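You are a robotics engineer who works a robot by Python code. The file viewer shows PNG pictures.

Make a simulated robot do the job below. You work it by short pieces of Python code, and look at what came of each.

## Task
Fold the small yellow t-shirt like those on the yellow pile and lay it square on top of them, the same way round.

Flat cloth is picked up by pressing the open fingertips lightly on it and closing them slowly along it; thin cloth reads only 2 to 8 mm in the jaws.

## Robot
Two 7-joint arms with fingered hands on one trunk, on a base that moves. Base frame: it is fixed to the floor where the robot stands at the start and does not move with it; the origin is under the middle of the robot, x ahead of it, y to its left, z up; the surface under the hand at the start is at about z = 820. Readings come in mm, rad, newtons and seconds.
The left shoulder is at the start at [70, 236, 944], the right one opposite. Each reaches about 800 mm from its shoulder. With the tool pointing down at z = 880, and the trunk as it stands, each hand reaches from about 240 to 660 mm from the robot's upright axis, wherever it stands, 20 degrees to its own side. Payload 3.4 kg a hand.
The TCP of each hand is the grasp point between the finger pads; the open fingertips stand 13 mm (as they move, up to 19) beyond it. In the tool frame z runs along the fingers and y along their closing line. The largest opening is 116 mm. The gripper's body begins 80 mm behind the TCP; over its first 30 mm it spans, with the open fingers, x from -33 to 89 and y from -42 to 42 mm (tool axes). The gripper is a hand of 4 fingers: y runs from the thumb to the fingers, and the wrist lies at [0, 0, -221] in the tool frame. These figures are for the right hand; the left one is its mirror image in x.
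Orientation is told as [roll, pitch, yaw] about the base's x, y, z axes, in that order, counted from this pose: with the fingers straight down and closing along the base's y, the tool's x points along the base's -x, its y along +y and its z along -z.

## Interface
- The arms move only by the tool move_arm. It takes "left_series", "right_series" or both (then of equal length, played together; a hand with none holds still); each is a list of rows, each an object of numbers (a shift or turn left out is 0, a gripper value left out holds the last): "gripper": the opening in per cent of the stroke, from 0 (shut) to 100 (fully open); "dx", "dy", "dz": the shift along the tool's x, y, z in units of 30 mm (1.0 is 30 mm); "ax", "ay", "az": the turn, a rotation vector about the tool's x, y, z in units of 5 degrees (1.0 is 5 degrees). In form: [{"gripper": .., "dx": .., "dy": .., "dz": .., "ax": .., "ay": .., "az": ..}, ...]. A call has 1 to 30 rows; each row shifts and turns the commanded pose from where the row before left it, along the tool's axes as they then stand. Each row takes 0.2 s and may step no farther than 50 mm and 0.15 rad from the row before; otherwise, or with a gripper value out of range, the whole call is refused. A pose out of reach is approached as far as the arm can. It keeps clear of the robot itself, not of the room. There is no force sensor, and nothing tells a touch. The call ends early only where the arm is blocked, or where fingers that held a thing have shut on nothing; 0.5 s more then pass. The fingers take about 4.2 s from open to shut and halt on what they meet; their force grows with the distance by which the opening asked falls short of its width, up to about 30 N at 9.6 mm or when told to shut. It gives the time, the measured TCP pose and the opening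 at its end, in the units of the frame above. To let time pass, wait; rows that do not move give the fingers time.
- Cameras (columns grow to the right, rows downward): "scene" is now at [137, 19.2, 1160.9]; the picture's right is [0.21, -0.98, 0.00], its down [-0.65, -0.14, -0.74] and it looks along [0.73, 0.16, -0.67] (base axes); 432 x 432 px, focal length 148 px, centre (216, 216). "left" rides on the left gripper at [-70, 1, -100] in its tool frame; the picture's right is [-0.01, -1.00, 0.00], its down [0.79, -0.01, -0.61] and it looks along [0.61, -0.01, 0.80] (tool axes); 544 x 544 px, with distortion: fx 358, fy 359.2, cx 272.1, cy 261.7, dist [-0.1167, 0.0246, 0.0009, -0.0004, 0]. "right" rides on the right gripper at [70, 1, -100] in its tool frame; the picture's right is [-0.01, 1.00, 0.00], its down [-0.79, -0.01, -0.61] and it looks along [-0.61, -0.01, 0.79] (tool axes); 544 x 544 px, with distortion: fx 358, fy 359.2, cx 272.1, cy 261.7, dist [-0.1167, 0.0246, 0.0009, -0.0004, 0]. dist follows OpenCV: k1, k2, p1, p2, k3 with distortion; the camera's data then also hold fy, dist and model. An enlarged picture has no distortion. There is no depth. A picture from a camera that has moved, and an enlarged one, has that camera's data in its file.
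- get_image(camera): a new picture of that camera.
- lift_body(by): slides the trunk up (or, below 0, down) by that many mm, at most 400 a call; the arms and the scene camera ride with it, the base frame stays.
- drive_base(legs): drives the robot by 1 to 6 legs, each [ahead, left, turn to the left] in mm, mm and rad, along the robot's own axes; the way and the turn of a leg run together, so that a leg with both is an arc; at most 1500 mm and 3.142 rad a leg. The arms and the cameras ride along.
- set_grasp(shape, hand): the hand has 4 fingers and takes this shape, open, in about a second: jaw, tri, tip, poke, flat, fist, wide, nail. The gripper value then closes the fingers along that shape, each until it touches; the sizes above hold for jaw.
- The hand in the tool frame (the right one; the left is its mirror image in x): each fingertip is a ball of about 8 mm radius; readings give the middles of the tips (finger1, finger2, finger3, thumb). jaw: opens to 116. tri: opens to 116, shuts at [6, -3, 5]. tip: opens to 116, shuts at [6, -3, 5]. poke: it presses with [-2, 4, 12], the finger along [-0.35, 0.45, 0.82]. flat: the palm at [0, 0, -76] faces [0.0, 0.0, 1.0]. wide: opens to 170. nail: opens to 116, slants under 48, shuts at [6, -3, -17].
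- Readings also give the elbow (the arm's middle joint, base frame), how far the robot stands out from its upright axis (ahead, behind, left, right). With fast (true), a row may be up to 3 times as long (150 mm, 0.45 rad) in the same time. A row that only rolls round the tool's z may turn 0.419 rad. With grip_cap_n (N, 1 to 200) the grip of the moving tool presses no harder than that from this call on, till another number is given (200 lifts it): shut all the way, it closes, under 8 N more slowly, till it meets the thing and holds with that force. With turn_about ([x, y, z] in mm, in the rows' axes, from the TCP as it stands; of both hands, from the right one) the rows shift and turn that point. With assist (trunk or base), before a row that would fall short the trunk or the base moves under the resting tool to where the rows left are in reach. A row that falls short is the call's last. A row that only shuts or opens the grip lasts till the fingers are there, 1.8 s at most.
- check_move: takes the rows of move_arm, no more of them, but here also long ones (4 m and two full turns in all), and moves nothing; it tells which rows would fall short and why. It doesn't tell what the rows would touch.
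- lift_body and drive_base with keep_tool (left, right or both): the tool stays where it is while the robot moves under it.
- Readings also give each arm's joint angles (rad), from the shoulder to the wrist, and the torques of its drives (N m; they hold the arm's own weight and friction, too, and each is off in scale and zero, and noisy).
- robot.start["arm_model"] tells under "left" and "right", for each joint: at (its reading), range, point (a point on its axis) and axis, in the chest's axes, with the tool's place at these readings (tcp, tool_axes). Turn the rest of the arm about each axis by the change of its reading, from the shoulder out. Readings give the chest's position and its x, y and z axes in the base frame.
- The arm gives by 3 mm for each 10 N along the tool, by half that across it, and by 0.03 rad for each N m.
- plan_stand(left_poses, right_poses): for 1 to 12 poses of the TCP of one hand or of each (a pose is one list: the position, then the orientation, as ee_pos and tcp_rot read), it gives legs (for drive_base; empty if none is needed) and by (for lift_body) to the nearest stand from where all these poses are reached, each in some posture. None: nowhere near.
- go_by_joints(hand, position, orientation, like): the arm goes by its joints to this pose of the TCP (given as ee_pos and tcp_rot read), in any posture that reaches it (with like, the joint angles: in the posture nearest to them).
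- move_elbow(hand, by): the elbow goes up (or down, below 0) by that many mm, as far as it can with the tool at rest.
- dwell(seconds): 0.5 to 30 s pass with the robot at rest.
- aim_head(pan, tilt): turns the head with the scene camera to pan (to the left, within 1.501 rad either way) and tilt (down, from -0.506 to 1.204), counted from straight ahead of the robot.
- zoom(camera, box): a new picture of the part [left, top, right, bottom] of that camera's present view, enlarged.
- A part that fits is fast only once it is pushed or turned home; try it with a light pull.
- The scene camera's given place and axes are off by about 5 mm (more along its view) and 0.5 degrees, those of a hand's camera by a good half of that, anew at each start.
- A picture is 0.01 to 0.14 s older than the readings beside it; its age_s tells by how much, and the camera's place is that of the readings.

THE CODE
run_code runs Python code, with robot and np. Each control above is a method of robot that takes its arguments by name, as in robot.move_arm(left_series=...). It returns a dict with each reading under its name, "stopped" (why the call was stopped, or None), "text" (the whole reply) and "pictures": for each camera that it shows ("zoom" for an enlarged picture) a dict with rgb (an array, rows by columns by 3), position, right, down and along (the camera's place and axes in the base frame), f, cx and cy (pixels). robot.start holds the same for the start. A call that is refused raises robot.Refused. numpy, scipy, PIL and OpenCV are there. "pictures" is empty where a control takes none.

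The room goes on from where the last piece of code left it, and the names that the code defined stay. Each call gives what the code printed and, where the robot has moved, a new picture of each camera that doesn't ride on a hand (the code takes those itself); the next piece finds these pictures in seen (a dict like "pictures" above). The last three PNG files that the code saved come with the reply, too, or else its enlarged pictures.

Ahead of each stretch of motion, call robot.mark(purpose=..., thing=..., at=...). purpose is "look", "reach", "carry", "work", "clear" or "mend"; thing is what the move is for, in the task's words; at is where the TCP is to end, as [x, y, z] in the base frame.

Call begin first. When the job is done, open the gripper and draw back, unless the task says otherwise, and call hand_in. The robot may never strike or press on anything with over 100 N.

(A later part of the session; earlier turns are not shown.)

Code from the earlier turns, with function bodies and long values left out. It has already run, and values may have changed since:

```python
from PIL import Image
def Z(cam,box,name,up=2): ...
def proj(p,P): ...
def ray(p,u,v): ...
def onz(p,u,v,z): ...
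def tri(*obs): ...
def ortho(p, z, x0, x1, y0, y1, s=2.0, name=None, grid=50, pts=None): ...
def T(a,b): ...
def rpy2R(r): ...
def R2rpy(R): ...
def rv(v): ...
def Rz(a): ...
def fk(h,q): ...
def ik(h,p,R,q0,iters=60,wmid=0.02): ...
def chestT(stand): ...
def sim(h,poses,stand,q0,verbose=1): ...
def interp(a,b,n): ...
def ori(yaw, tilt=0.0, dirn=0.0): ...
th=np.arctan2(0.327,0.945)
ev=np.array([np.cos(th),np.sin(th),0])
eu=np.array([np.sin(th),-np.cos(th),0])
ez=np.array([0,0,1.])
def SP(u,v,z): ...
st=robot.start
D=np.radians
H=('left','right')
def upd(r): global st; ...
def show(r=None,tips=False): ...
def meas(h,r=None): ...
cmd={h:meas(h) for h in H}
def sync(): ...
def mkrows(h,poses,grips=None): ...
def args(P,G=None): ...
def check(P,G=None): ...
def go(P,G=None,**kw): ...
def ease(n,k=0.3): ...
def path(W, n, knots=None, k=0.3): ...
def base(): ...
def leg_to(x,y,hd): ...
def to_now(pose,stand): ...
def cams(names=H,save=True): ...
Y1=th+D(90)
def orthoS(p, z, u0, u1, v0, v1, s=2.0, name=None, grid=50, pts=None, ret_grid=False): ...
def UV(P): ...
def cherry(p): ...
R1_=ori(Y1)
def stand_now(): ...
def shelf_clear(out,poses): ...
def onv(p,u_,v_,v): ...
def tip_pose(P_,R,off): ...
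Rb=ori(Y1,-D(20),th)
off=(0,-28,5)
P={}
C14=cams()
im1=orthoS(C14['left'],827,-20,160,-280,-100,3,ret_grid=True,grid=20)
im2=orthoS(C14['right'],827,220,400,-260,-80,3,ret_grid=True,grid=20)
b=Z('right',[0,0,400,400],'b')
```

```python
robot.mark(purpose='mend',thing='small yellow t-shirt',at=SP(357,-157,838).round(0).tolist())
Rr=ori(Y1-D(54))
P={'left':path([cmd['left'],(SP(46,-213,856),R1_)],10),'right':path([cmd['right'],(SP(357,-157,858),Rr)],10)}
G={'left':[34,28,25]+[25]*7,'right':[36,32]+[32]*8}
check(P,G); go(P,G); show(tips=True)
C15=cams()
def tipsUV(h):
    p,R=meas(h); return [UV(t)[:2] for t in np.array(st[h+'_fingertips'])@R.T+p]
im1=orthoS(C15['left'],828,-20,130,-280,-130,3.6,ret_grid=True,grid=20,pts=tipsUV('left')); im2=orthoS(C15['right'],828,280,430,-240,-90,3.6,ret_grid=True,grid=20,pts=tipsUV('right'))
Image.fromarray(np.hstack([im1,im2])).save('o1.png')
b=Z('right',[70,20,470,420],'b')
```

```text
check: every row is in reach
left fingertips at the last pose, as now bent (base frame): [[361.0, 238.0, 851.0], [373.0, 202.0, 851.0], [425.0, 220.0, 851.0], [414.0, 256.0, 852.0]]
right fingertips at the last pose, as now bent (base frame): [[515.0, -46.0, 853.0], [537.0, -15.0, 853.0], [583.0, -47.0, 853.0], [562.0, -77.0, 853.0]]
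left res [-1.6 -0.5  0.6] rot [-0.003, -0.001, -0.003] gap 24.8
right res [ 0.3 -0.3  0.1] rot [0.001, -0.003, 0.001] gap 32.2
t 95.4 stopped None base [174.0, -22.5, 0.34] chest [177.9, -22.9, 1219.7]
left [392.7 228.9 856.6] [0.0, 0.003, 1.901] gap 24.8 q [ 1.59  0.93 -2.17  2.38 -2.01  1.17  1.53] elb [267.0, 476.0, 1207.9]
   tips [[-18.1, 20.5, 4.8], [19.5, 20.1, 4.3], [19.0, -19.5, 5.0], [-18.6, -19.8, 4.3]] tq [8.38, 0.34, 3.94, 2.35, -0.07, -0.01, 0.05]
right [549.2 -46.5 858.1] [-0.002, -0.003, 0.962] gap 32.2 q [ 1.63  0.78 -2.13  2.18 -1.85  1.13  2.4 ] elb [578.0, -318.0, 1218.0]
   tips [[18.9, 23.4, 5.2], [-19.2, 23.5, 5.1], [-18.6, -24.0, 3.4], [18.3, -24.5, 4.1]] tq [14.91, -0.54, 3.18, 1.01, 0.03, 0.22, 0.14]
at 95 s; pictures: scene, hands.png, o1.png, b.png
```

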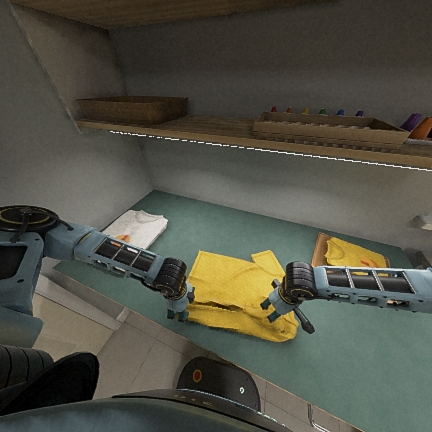

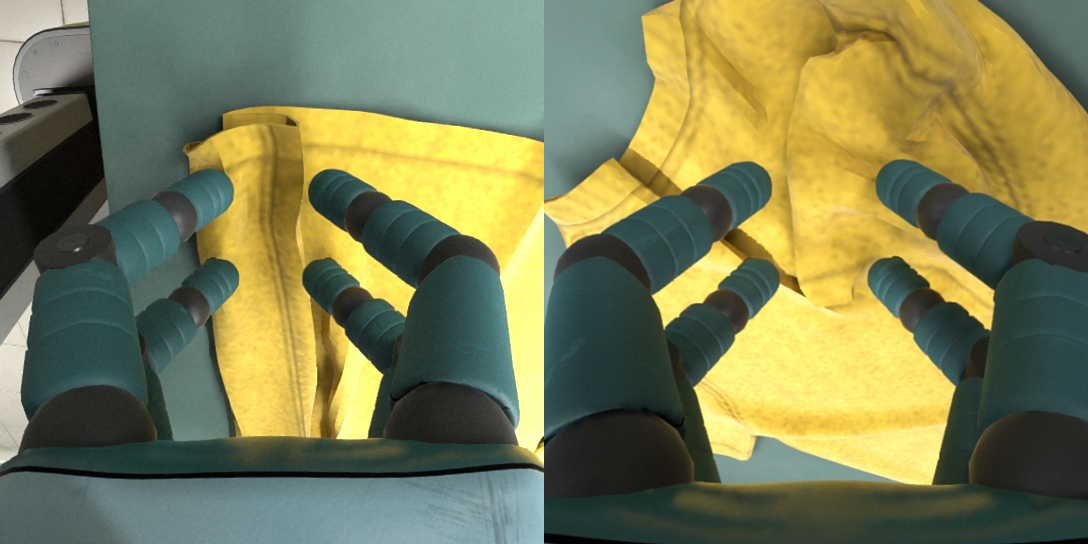

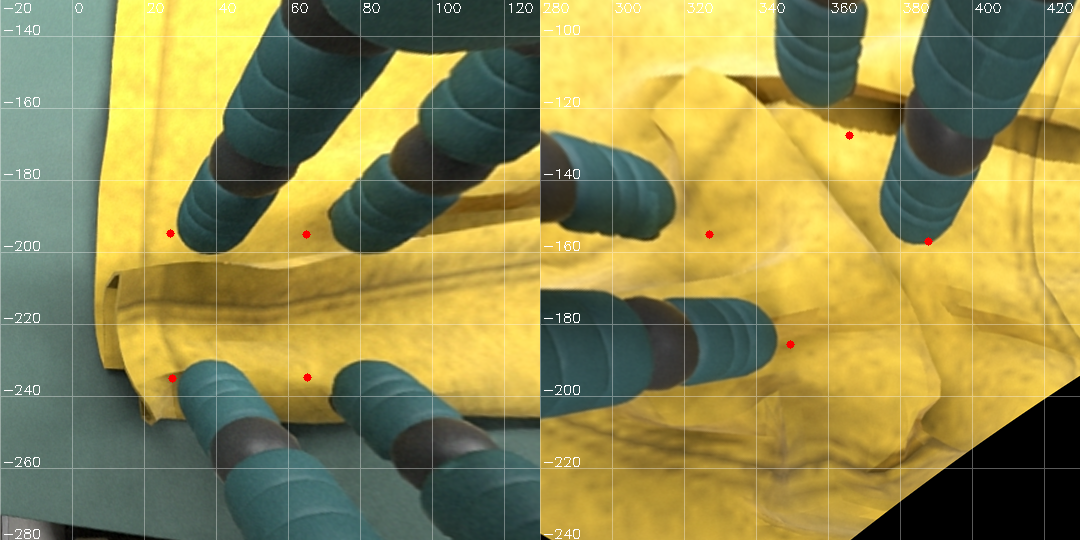

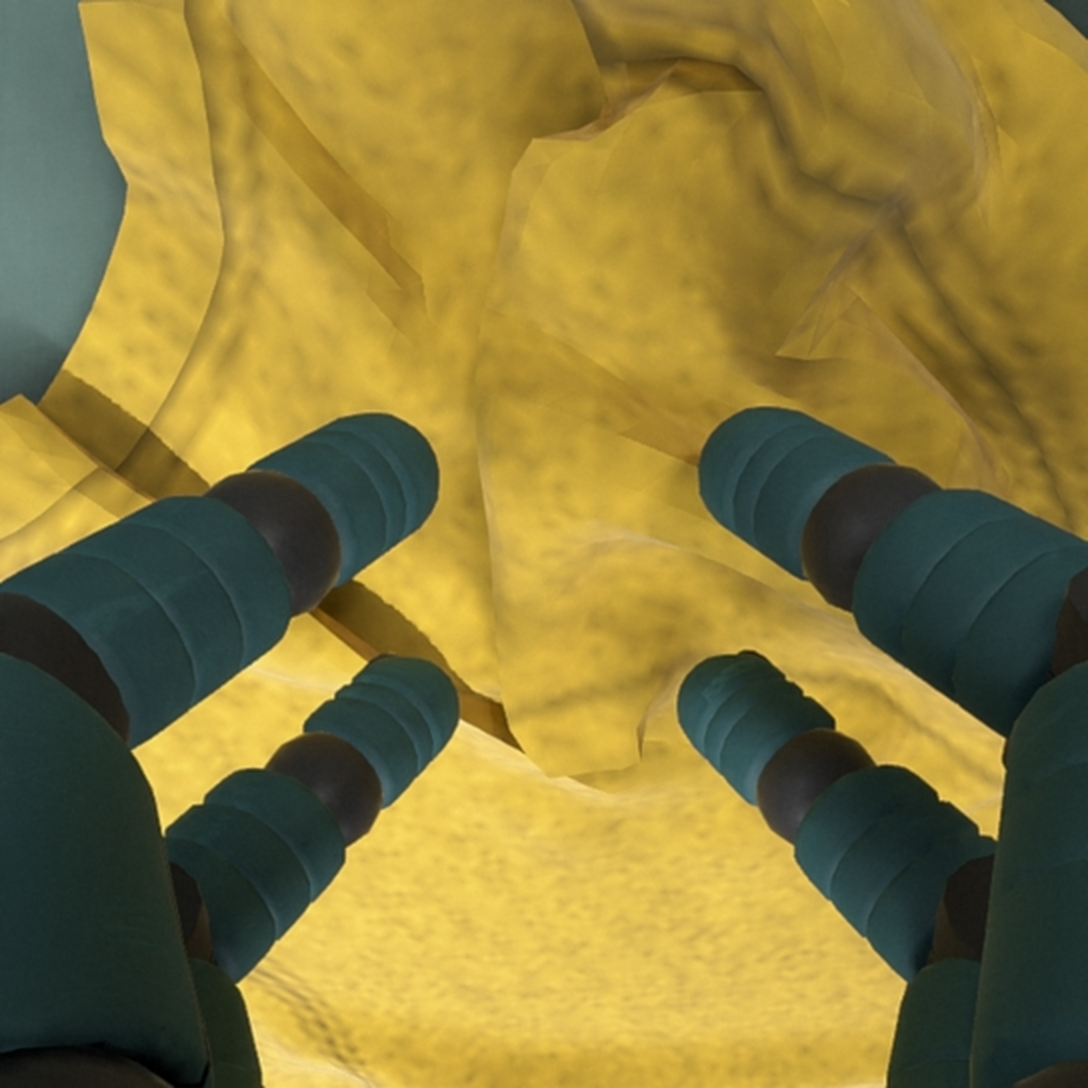

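```python
nn=0.81*eu+0.58*ev
pl0=SP(48,-211,837.2); pr0=SP(357,-158,837.2)
P={'left':path([cmd['left'],(pl0,R1_)],4,k=0.45),'right':path([cmd['right'],(pr0,Rr)],4,k=0.45)}
G={'left':[26]*4,'right':[32]*4}
n=7
for i in range(1,n+1):
    t=i/n
    P['left'].append((pl0-ev*12*t-ez*0.8*t**3,R1_)); G['left'].append(26*(1-t))
    P['right'].append((pr0-nn*15*t-ez*0.8*t**3,Rr)); G['right'].append(32*(1-t))
for h in H: P[h]+=[P[h][-1]]*2; G[h]+=[0,0]
go(P,G); show(tips=True)
C16=cams(save=False)
a=Z('left',[150,70,410,330],'a')
b=Z('right',[130,70,430,370],'b')
```

```text
left res [-1.2 -0.3  0.9] rot [-0.003, -0.001, -0.003] gap 13.6
right res [ 0.7 -0.6  0.1] rot [0.001, -0.003, 0.001] gap 14.3
t 98.1 stopped None base [174.1, -22.5, 0.34] chest [177.8, -22.9, 1219.7]
left [384.3 223.9 837.3] [0.0, 0.003, 1.901] gap 13.6 q [ 1.53  0.9  -2.19  2.37 -2.09  1.15  1.58] elb [272.0, 473.0, 1196.0]
   tips [[-18.5, 5.2, 0.5], [19.1, 7.9, 2.0], [19.0, -7.3, 1.2], [-19.2, -10.6, 2.0]] tq [7.11, -0.32, 3.64, 2.18, 0.13, 0.0, 0.01]
right [536.4 -38.5 836.5] [-0.002, -0.003, 0.962] gap 14.3 q [ 1.56  0.73 -2.14  2.16 -1.92  1.11  2.47] elb [582.0, -304.0, 1203.0]
   tips [[19.1, 5.1, 0.1], [-18.5, 7.3, 2.5], [-18.8, -7.9, 1.0], [17.6, -9.3, 1.9]] tq [14.72, -1.42, 2.96, 1.09, 0.12, 0.11, 0.15]
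at 100 s; pictures: scene, a.png, b.png
```

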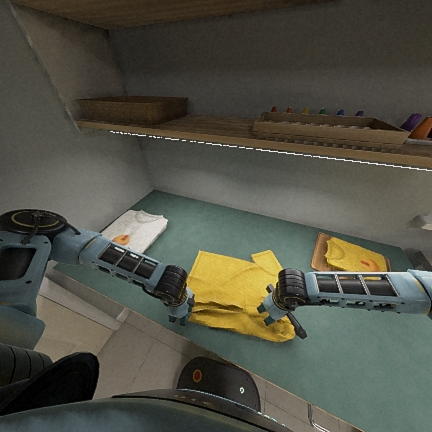

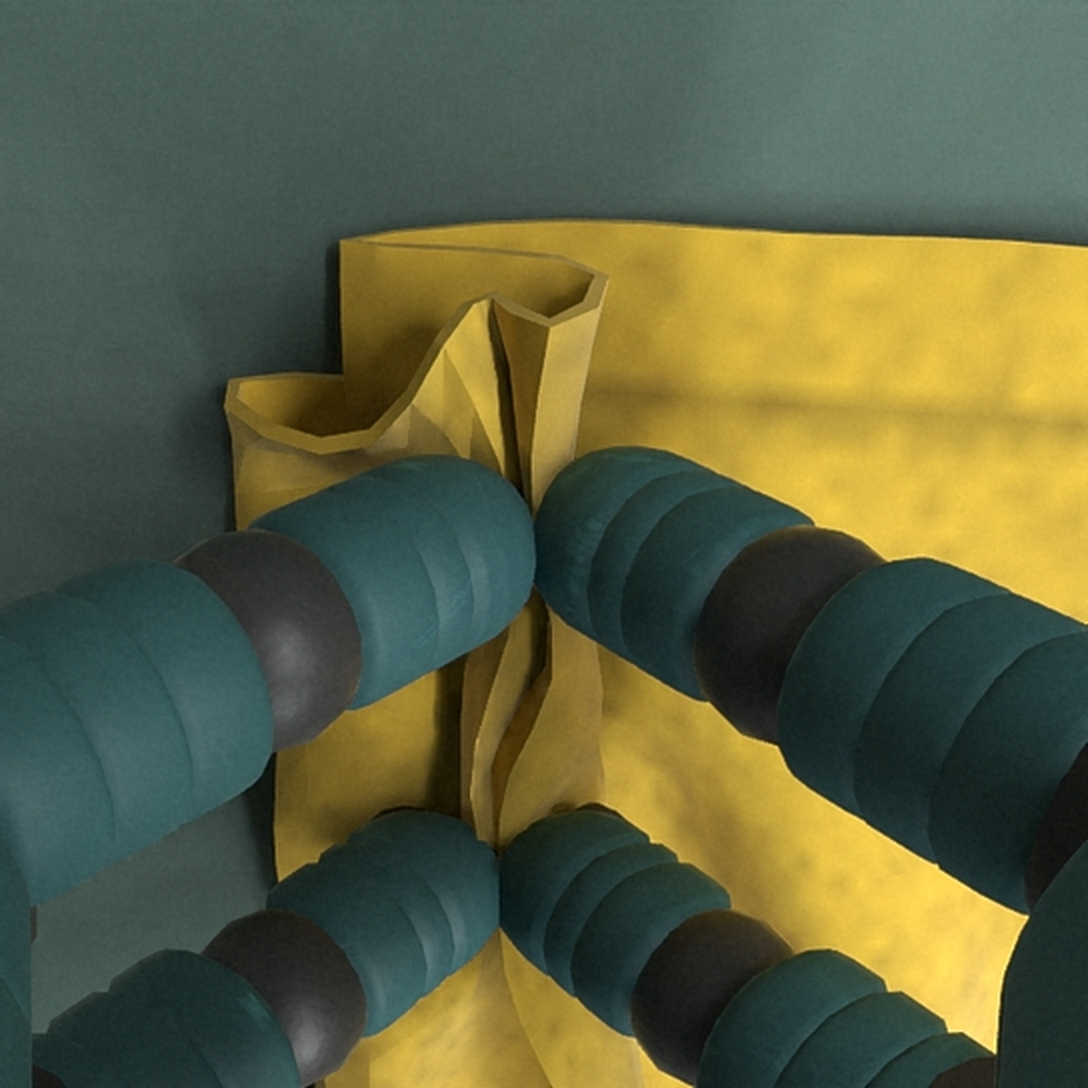

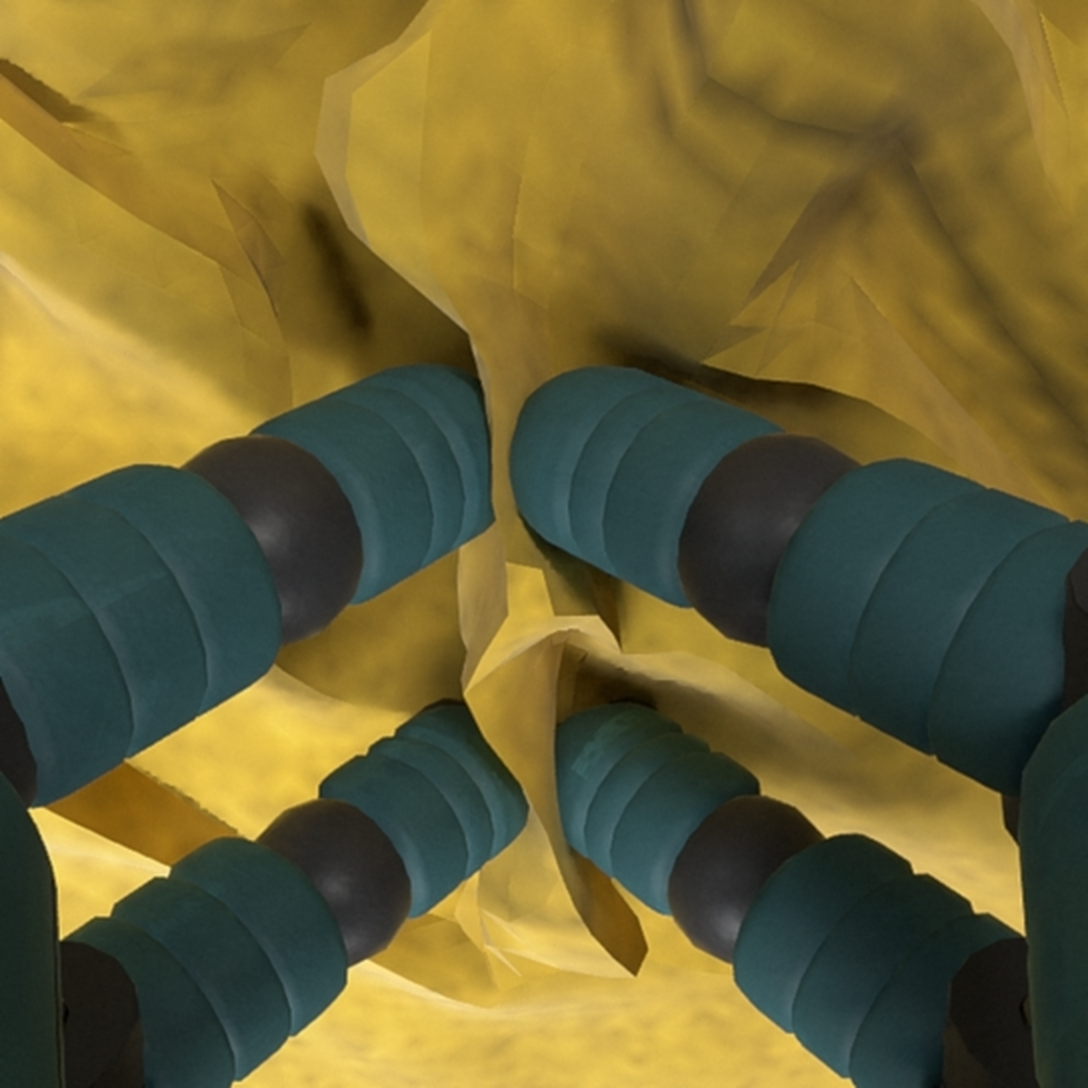

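```python
robot.mark(purpose='mend',thing='small yellow t-shirt',at=SP(356,-318,950).round(0).tolist())
P={'left':path([cmd['left'],(SP(48,-228,858),ori(Y1,-D(8),th))],5,k=0.45),'right':path([cmd['right'],(SP(348,-185,880),ori(Y1-D(52),-D(8),th))],5,k=0.45)}
go(P); sync() if st['stopped'] else None; show(tips=True)
C17=cams()
b=Z('scene',[160,235,320,375],'b')
```

```text
left res [-0.6 -0.5  0.5] rot [-0.001, -0.004, -0.003] gap 13.6
right res [ 0.4 -0.3  0.4] rot [0.003, -0.007, -0.003] gap 14.3
t 101.4 stopped None base [174.0, -22.5, 0.34] chest [177.8, -23.0, 1219.9]
left [380.1 222.1 858.5] [0.136, 0.002, 1.901] gap 13.6 q [ 1.58  0.91 -2.13  2.33 -1.83  1.19  1.44] elb [272.0, 474.0, 1206.0]
   tips [[-18.5, 5.2, 0.5], [19.1, 7.9, 2.0], [19.0, -7.3, 1.2], [-19.2, -10.6, 2.0]] tq [8.3, 0.13, 4.27, 1.73, 0.15, 0.0, 0.01]
right [519.9 -47.2 880.4] [0.082, 0.103, 0.998] gap 14.3 q [ 1.66  0.78 -2.08  2.2  -1.66  1.19  2.32] elb [579.0, -316.0, 1224.0]
   tips [[19.1, 5.1, 0.1], [-18.8, 8.6, 2.2], [-18.8, -7.9, 1.0], [17.6, -9.3, 1.9]] tq [14.79, -1.41, 3.54, 0.43, 0.26, 0.23, 0.06]
at 102 s; pictures: scene, hands.png, b.png
```

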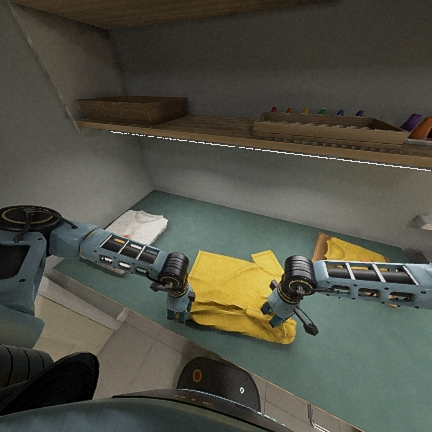

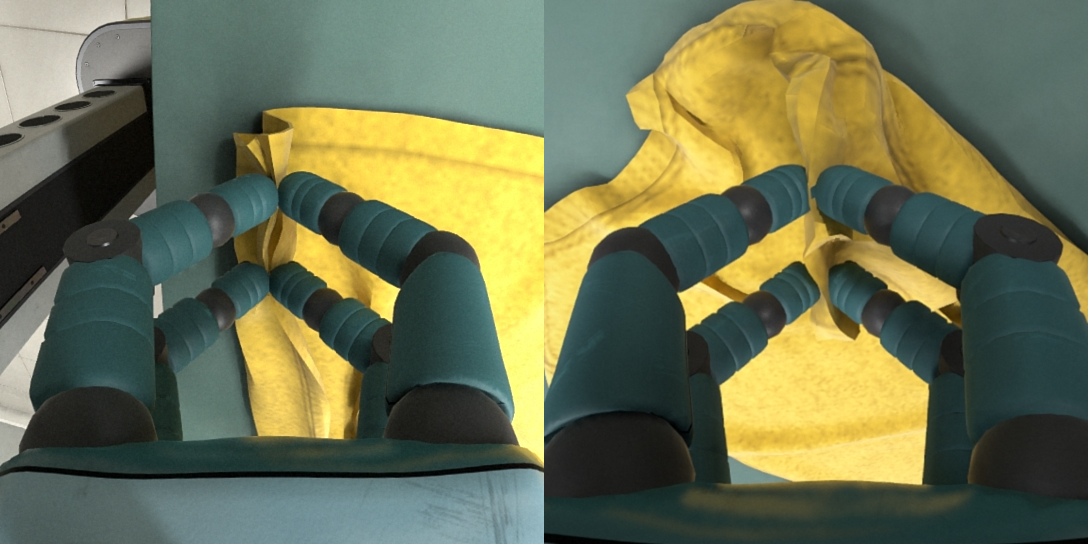

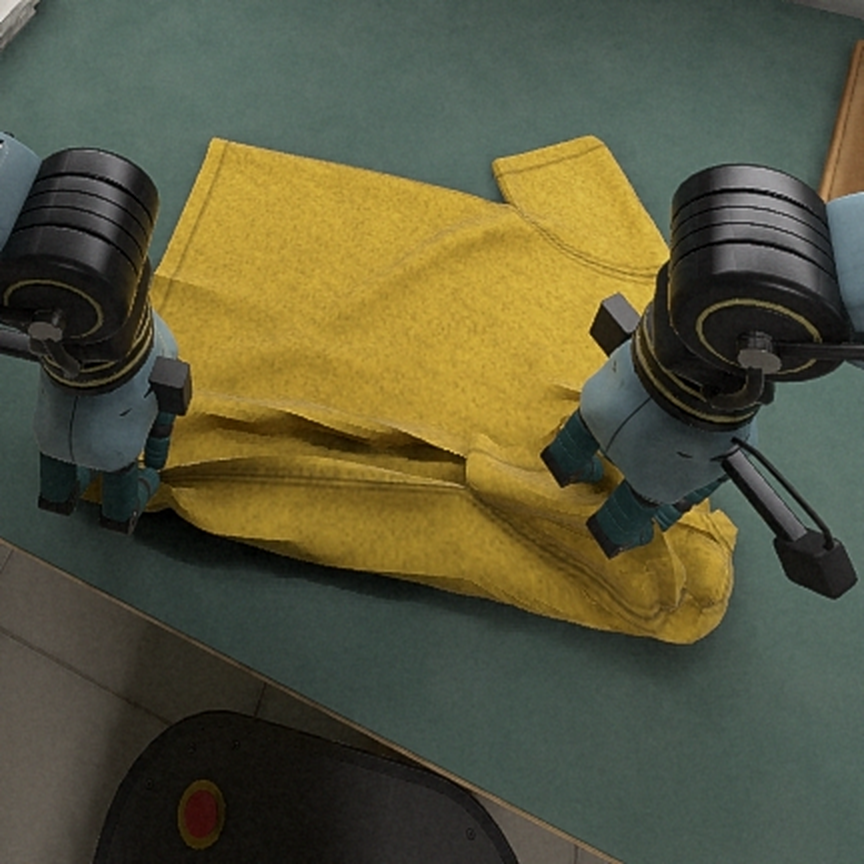

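```python
P={'left':path([cmd['left'],(SP(48,-255,868),ori(Y1,-D(18),th)),(SP(47,-286,864),ori(Y1,-D(26),th))],11,k=0.3),
   'right':path([cmd['right'],(SP(352,-240,935),ori(Y1-D(42),-D(22),th)),(SP(356,-312,942),ori(Y1-D(30),-D(36),th))],11,k=0.3)}
r=check(P)
if r['text'].startswith('every row'):
    go(P); sync() if st['stopped'] else None; show(tips=True)
    C18=cams()
    b=Z('scene',[150,235,330,415],'b')
    orthoS(b,823,-40,490,-330,150,1.9,'o2');
```

```text
check: every row is in reach
left fingertips at the last pose, as now bent (base frame): [[314.0, 221.0, 865.0], [323.0, 184.0, 866.0], [336.0, 188.0, 859.0], [326.0, 225.0, 858.0]]
right fingertips at the last pose, as now bent (base frame): [[396.0, -113.0, 950.0], [396.0, -77.0, 939.0], [410.0, -81.0, 932.0], [408.0, -116.0, 941.0]]
left res [-0.9 -0.1  0.6] rot [-0.005, -0.001, -0.002] gap 13.3
right res [ 0.3 -0.3  0.4] rot [-0.002, -0.004, -0.002] gap 14.0
t 108.8 stopped None base [174.0, -22.5, 0.34] chest [177.8, -22.8, 1219.8]
left [324.7 204.5 864.6] [0.454, 0.005, 1.902] gap 13.3 q [ 1.54  0.89 -2.13  2.27 -1.51  1.24  1.29] elb [275.0, 472.0, 1199.0]
   tips [[-18.7, 5.6, 1.0], [19.1, 7.9, 2.0], [19.0, -7.3, 1.2], [-19.2, -10.6, 2.0]] tq [7.78, 0.57, 3.65, 2.28, 0.34, 0.33, 0.02]
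right [402.4 -96.3 942.4] [0.557, 0.3, 1.464] gap 14.0 q [ 1.63  0.87 -2.    2.33 -1.18  1.37  1.86] elb [569.0, -340.0, 1220.0]
   tips [[19.1, 5.1, 0.1], [-18.8, 8.6, 2.2], [-18.8, -7.9, 1.0], [17.6, -9.3, 1.9]] tq [14.16, -0.67, 2.86, 1.45, 0.83, 0.58, 0.1]
at 110 s; pictures: scene, hands.png, b.png, o2.png
```

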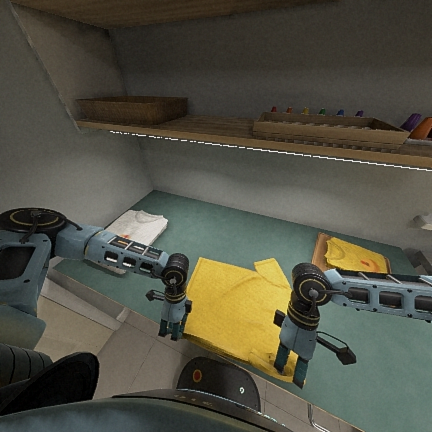

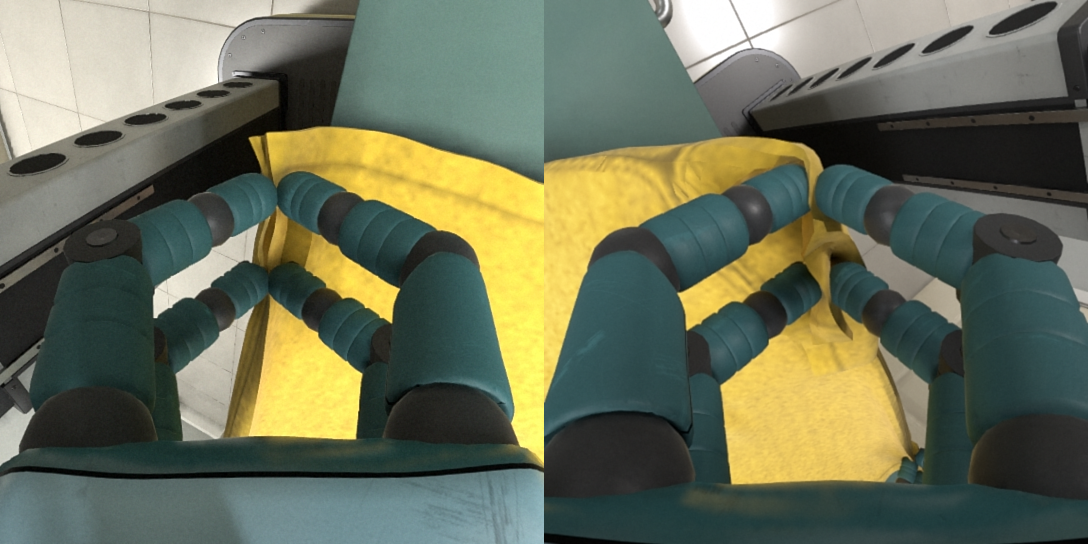

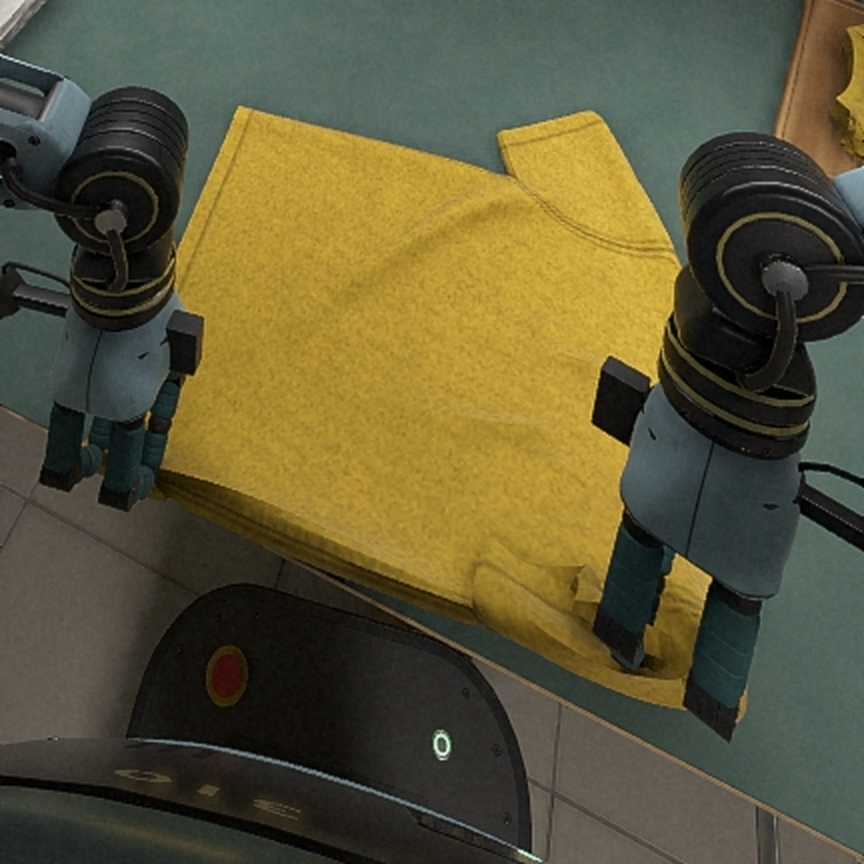

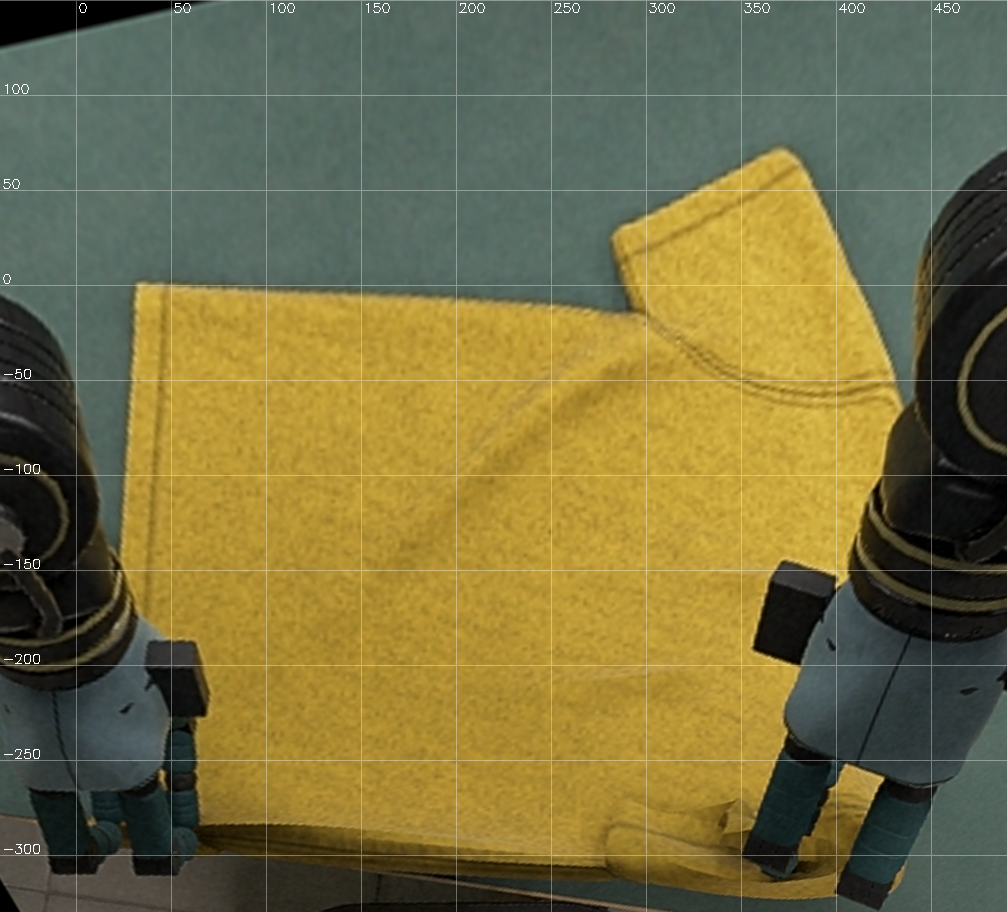

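```python
a=Z('right',[0,60,440,500],'a')
b=Z('scene',[235,315,325,405],'b')
c=Z('left',[180,80,500,400],'c')
```

```text
at 110 s; pictures: a.png, b.png, c.png
```

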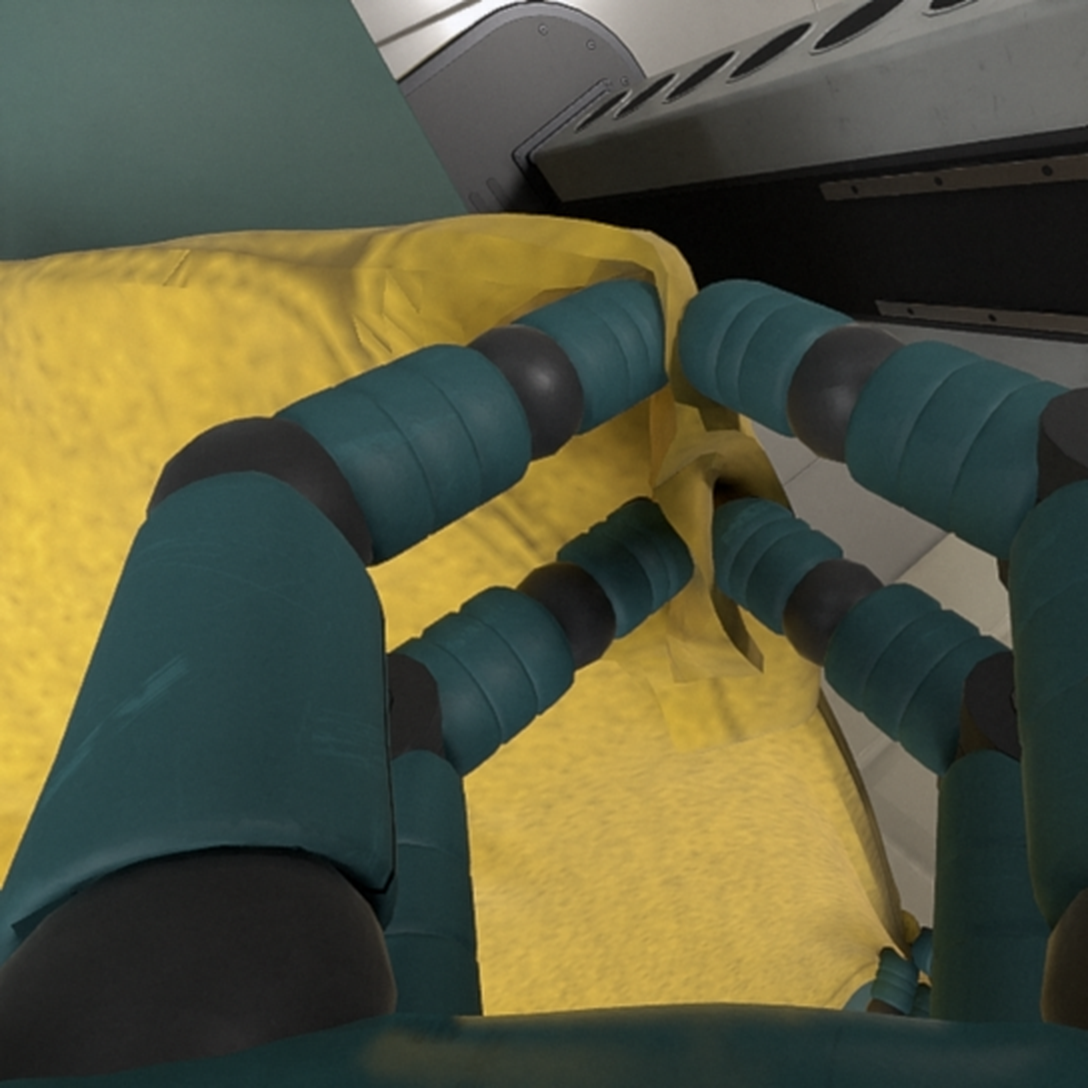

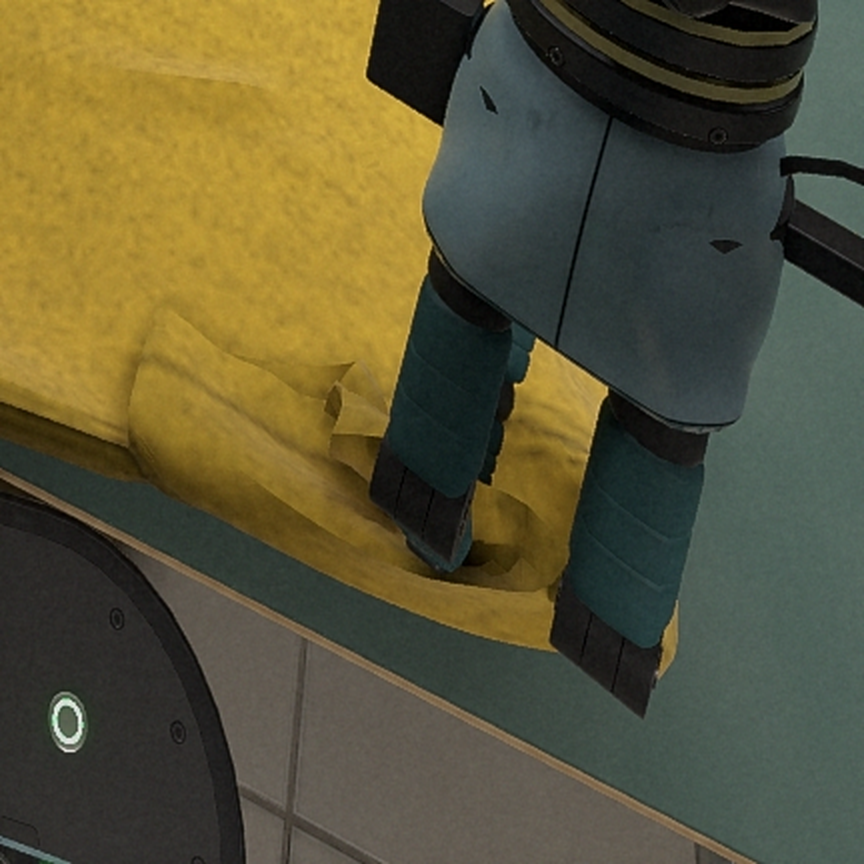

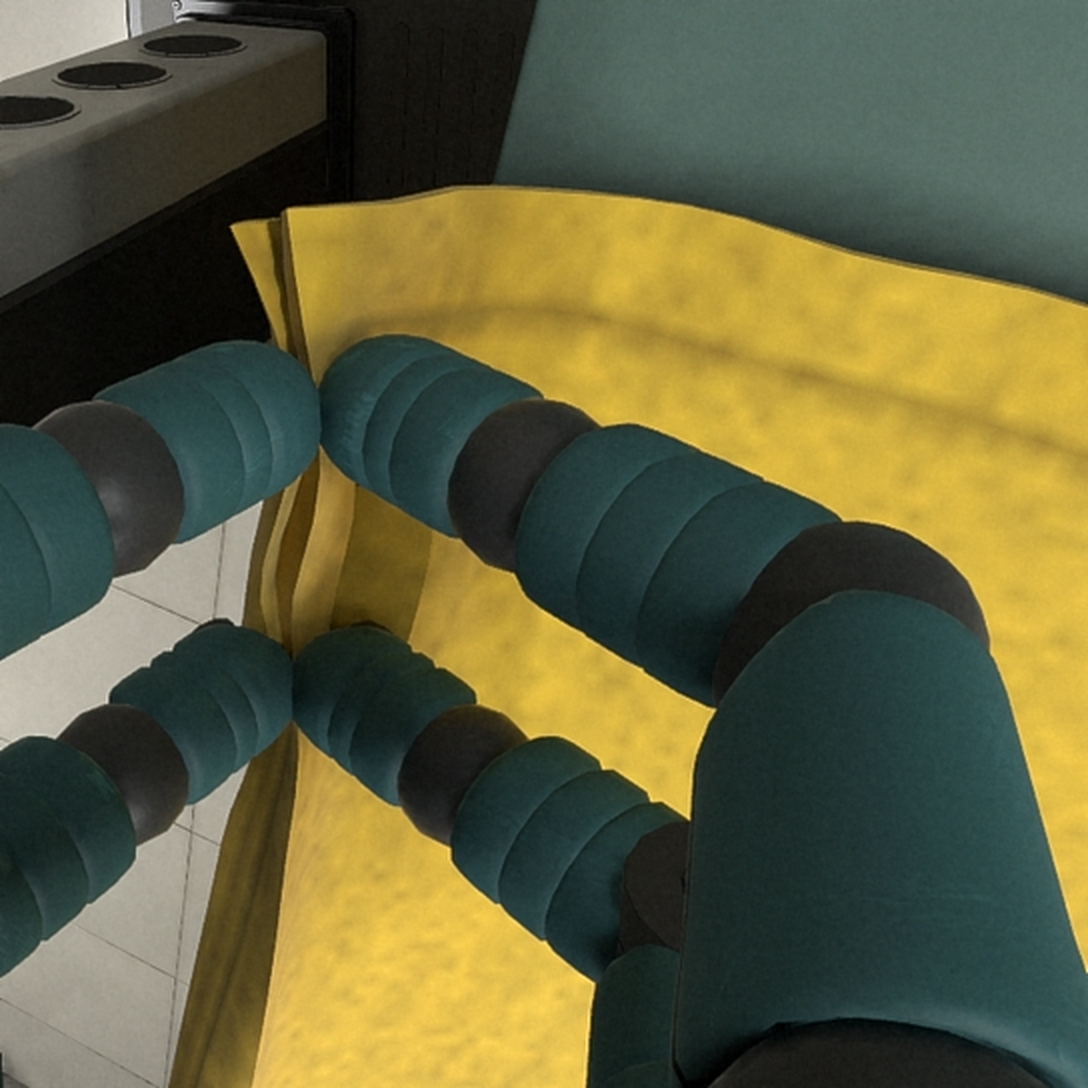

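```python
robot.mark(purpose='work',thing='small yellow t-shirt',at=SP(376,-163,850).round(0).tolist())
P={'left':path([cmd['left'],(SP(51,-250,868),ori(Y1-D(2),-D(25),th)),(SP(55,-218,847),ori(Y1-D(4),-D(25),th-D(4)))],13,knots=[0,.5,1],k=0.3),
   'right':path([cmd['right'],(SP(361,-268,934),ori(Y1-D(38),-D(30),th-D(10))),(SP(369,-212,900),ori(Y1-D(50),-D(24),th-D(30))),(SP(376,-163,850),ori(Y1-D(58),-D(20),th-D(52)))],13,k=0.3)}
r=check(P)
if r['text'].startswith('every row'):
    go(P); sync() if st['stopped'] else None; show(tips=True)
    C19=cams()
    b=Z('scene',[150,235,330,415],'b')
    orthoS(b,824,-40,490,-330,150,1.9,'o2');
```

```text
check: every row is in reach
left fingertips at the last pose, as now bent (base frame): [[381.0, 236.0, 849.0], [389.0, 199.0, 849.0], [402.0, 202.0, 842.0], [394.0, 240.0, 841.0]]
right fingertips at the last pose, as now bent (base frame): [[535.0, -78.0, 853.0], [555.0, -47.0, 851.0], [567.0, -56.0, 846.0], [546.0, -86.0, 846.0]]
left res [-1.3 -0.8  0.4] rot [0.003, -0.003, -0.001] gap 13.3
right res [ 0.2 -0.8  0.4] rot [-0.003, -0.005, 0.003] gap 14.0
t 112.8 stopped None base [174.0, -22.5, 0.34] chest [178.2, -23.3, 1219.1]
left [391.2 218.4 847.4] [0.433, -0.002, 1.833] gap 13.3 q [ 1.5   0.75 -2.06  2.01 -1.44  1.28  1.1 ] elb [310.0, 452.0, 1191.0]
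   tips [[-18.7, 5.6, 1.0], [19.1, 7.9, 2.0], [19.0, -7.3, 1.2], [-19.2, -10.6, 2.0]] tq [10.04, -0.25, 4.45, 1.62, 0.2, 0.19, 0.07]
right [549.6 -66.9 850.4] [0.342, 0.035, 0.901] gap 14.0 q [ 1.53  1.01 -2.06  2.05 -1.48  0.99  1.94] elb [550.0, -373.0, 1199.0]
   tips [[19.1, 5.1, 0.1], [-18.8, 8.6, 2.2], [-18.8, -7.9, 1.0], [17.6, -9.3, 1.9]] tq [14.2, -0.79, 3.21, 1.04, 0.24, 0.07, 0.21]
at 114 s; pictures: scene, hands.png, b.png, o2.png
```

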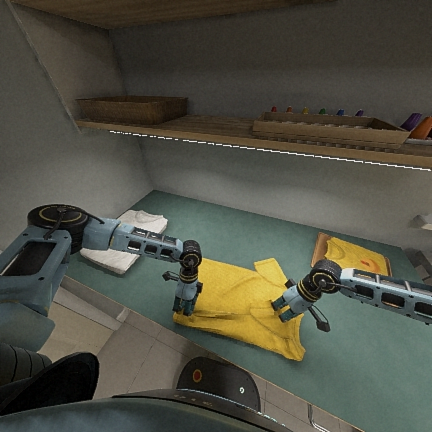

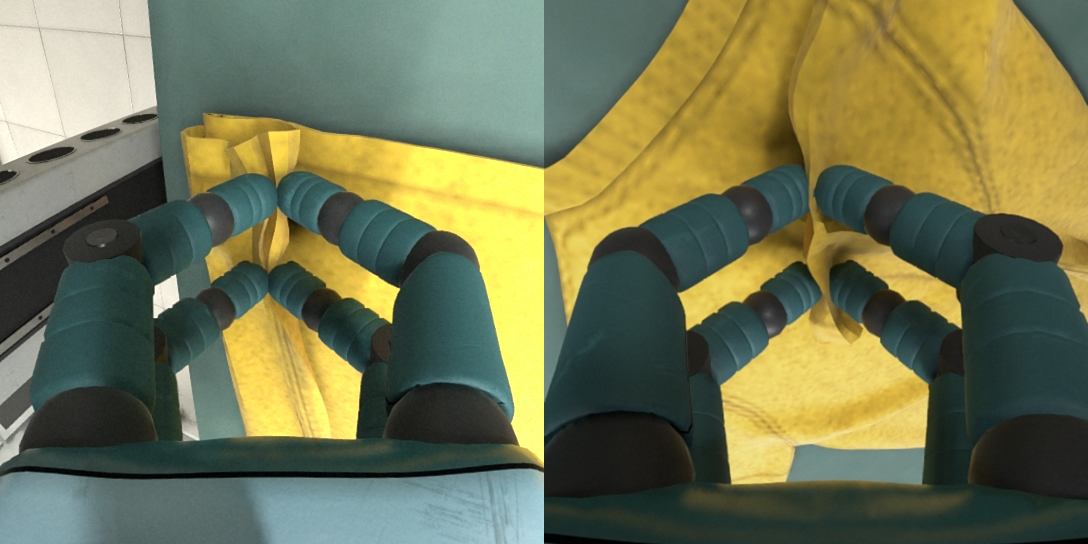

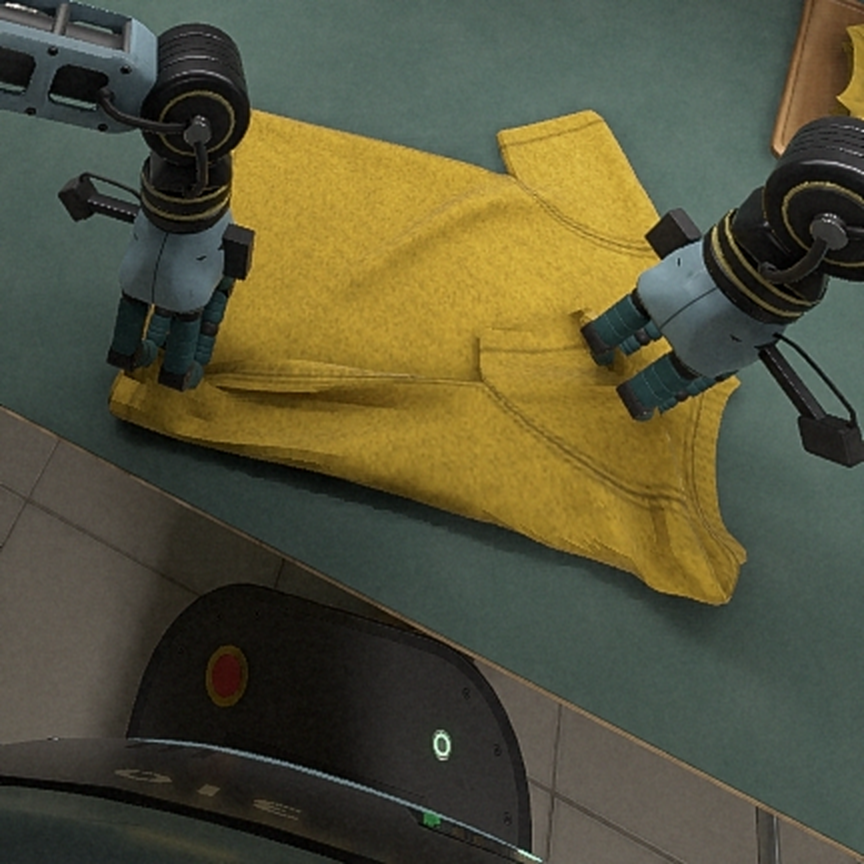

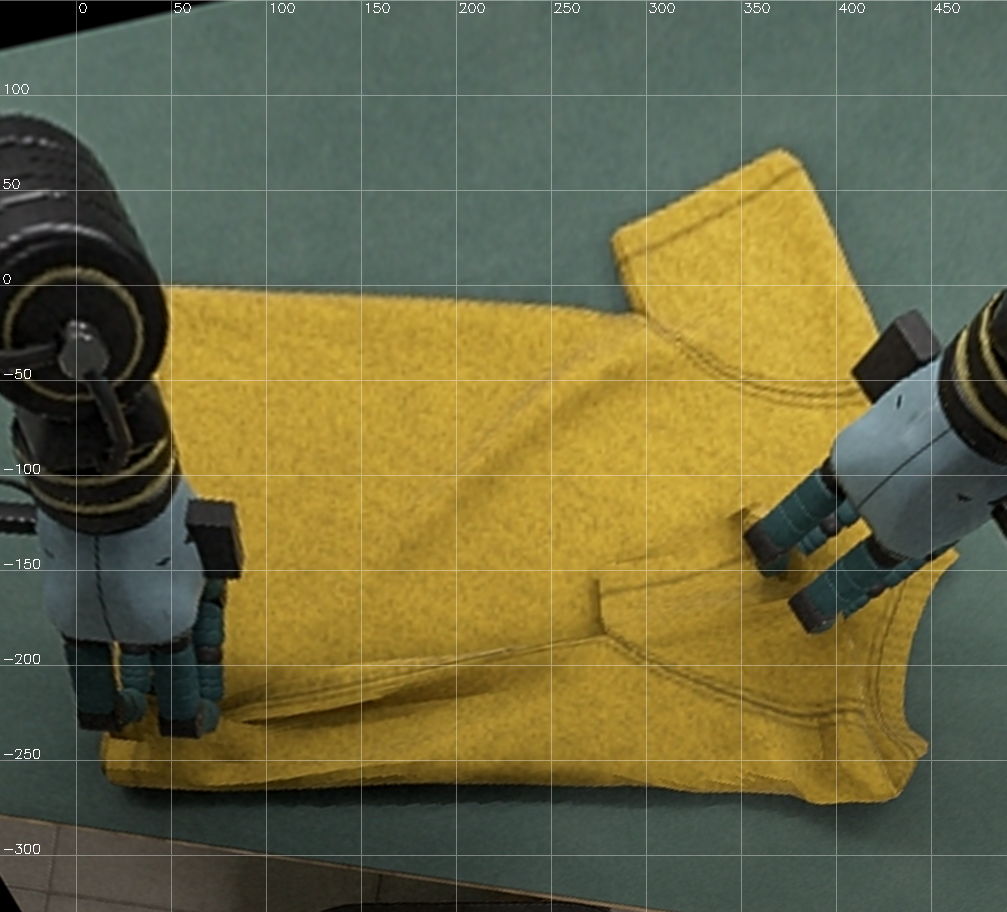

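```python
Rr=cmd['right'][1]
P={'left':path([cmd['left'],(SP(55,-213,846),cmd['left'][1])],11),
   'right':path([cmd['right'],(SP(371,-205,892),Rr),(SP(366,-250,915),Rr)],6,k=0.35)+path([(SP(366,-250,915),Rr),(SP(370,-215,885),Rr),(SP(374,-184,849),Rr)],5,k=0.35)}
go(P); sync() if st['stopped'] else None; show()
C19=cams()
b=Z('scene',[150,235,330,415],'b')
orthoS(b,824,-40,490,-330,150,1.9,'o2');
```

```text
left res [-1.2 -0.8  0. ] rot [0.003, -0.003, -0.001] gap 12.9
right res [ 0.7 -1.   0. ] rot [-0.001, -0.003, 0.003] gap 14.0
t 119.4 stopped None base [174.0, -22.5, 0.34] chest [178.2, -23.3, 1218.9]
left [396.  220.1 846. ] [0.433, -0.002, 1.833] gap 12.9 q [ 1.5   0.74 -2.06  1.99 -1.43  1.28  1.09] elb [312.0, 451.0, 1191.0]
right [529.6 -72.1 849. ] [0.344, 0.035, 0.901] gap 14.0 q [ 1.53  1.04 -2.08  2.12 -1.54  0.98  2.  ] elb [545.0, -380.0, 1198.0]
at 120 s; pictures: scene, hands.png, b.png, o2.png
```

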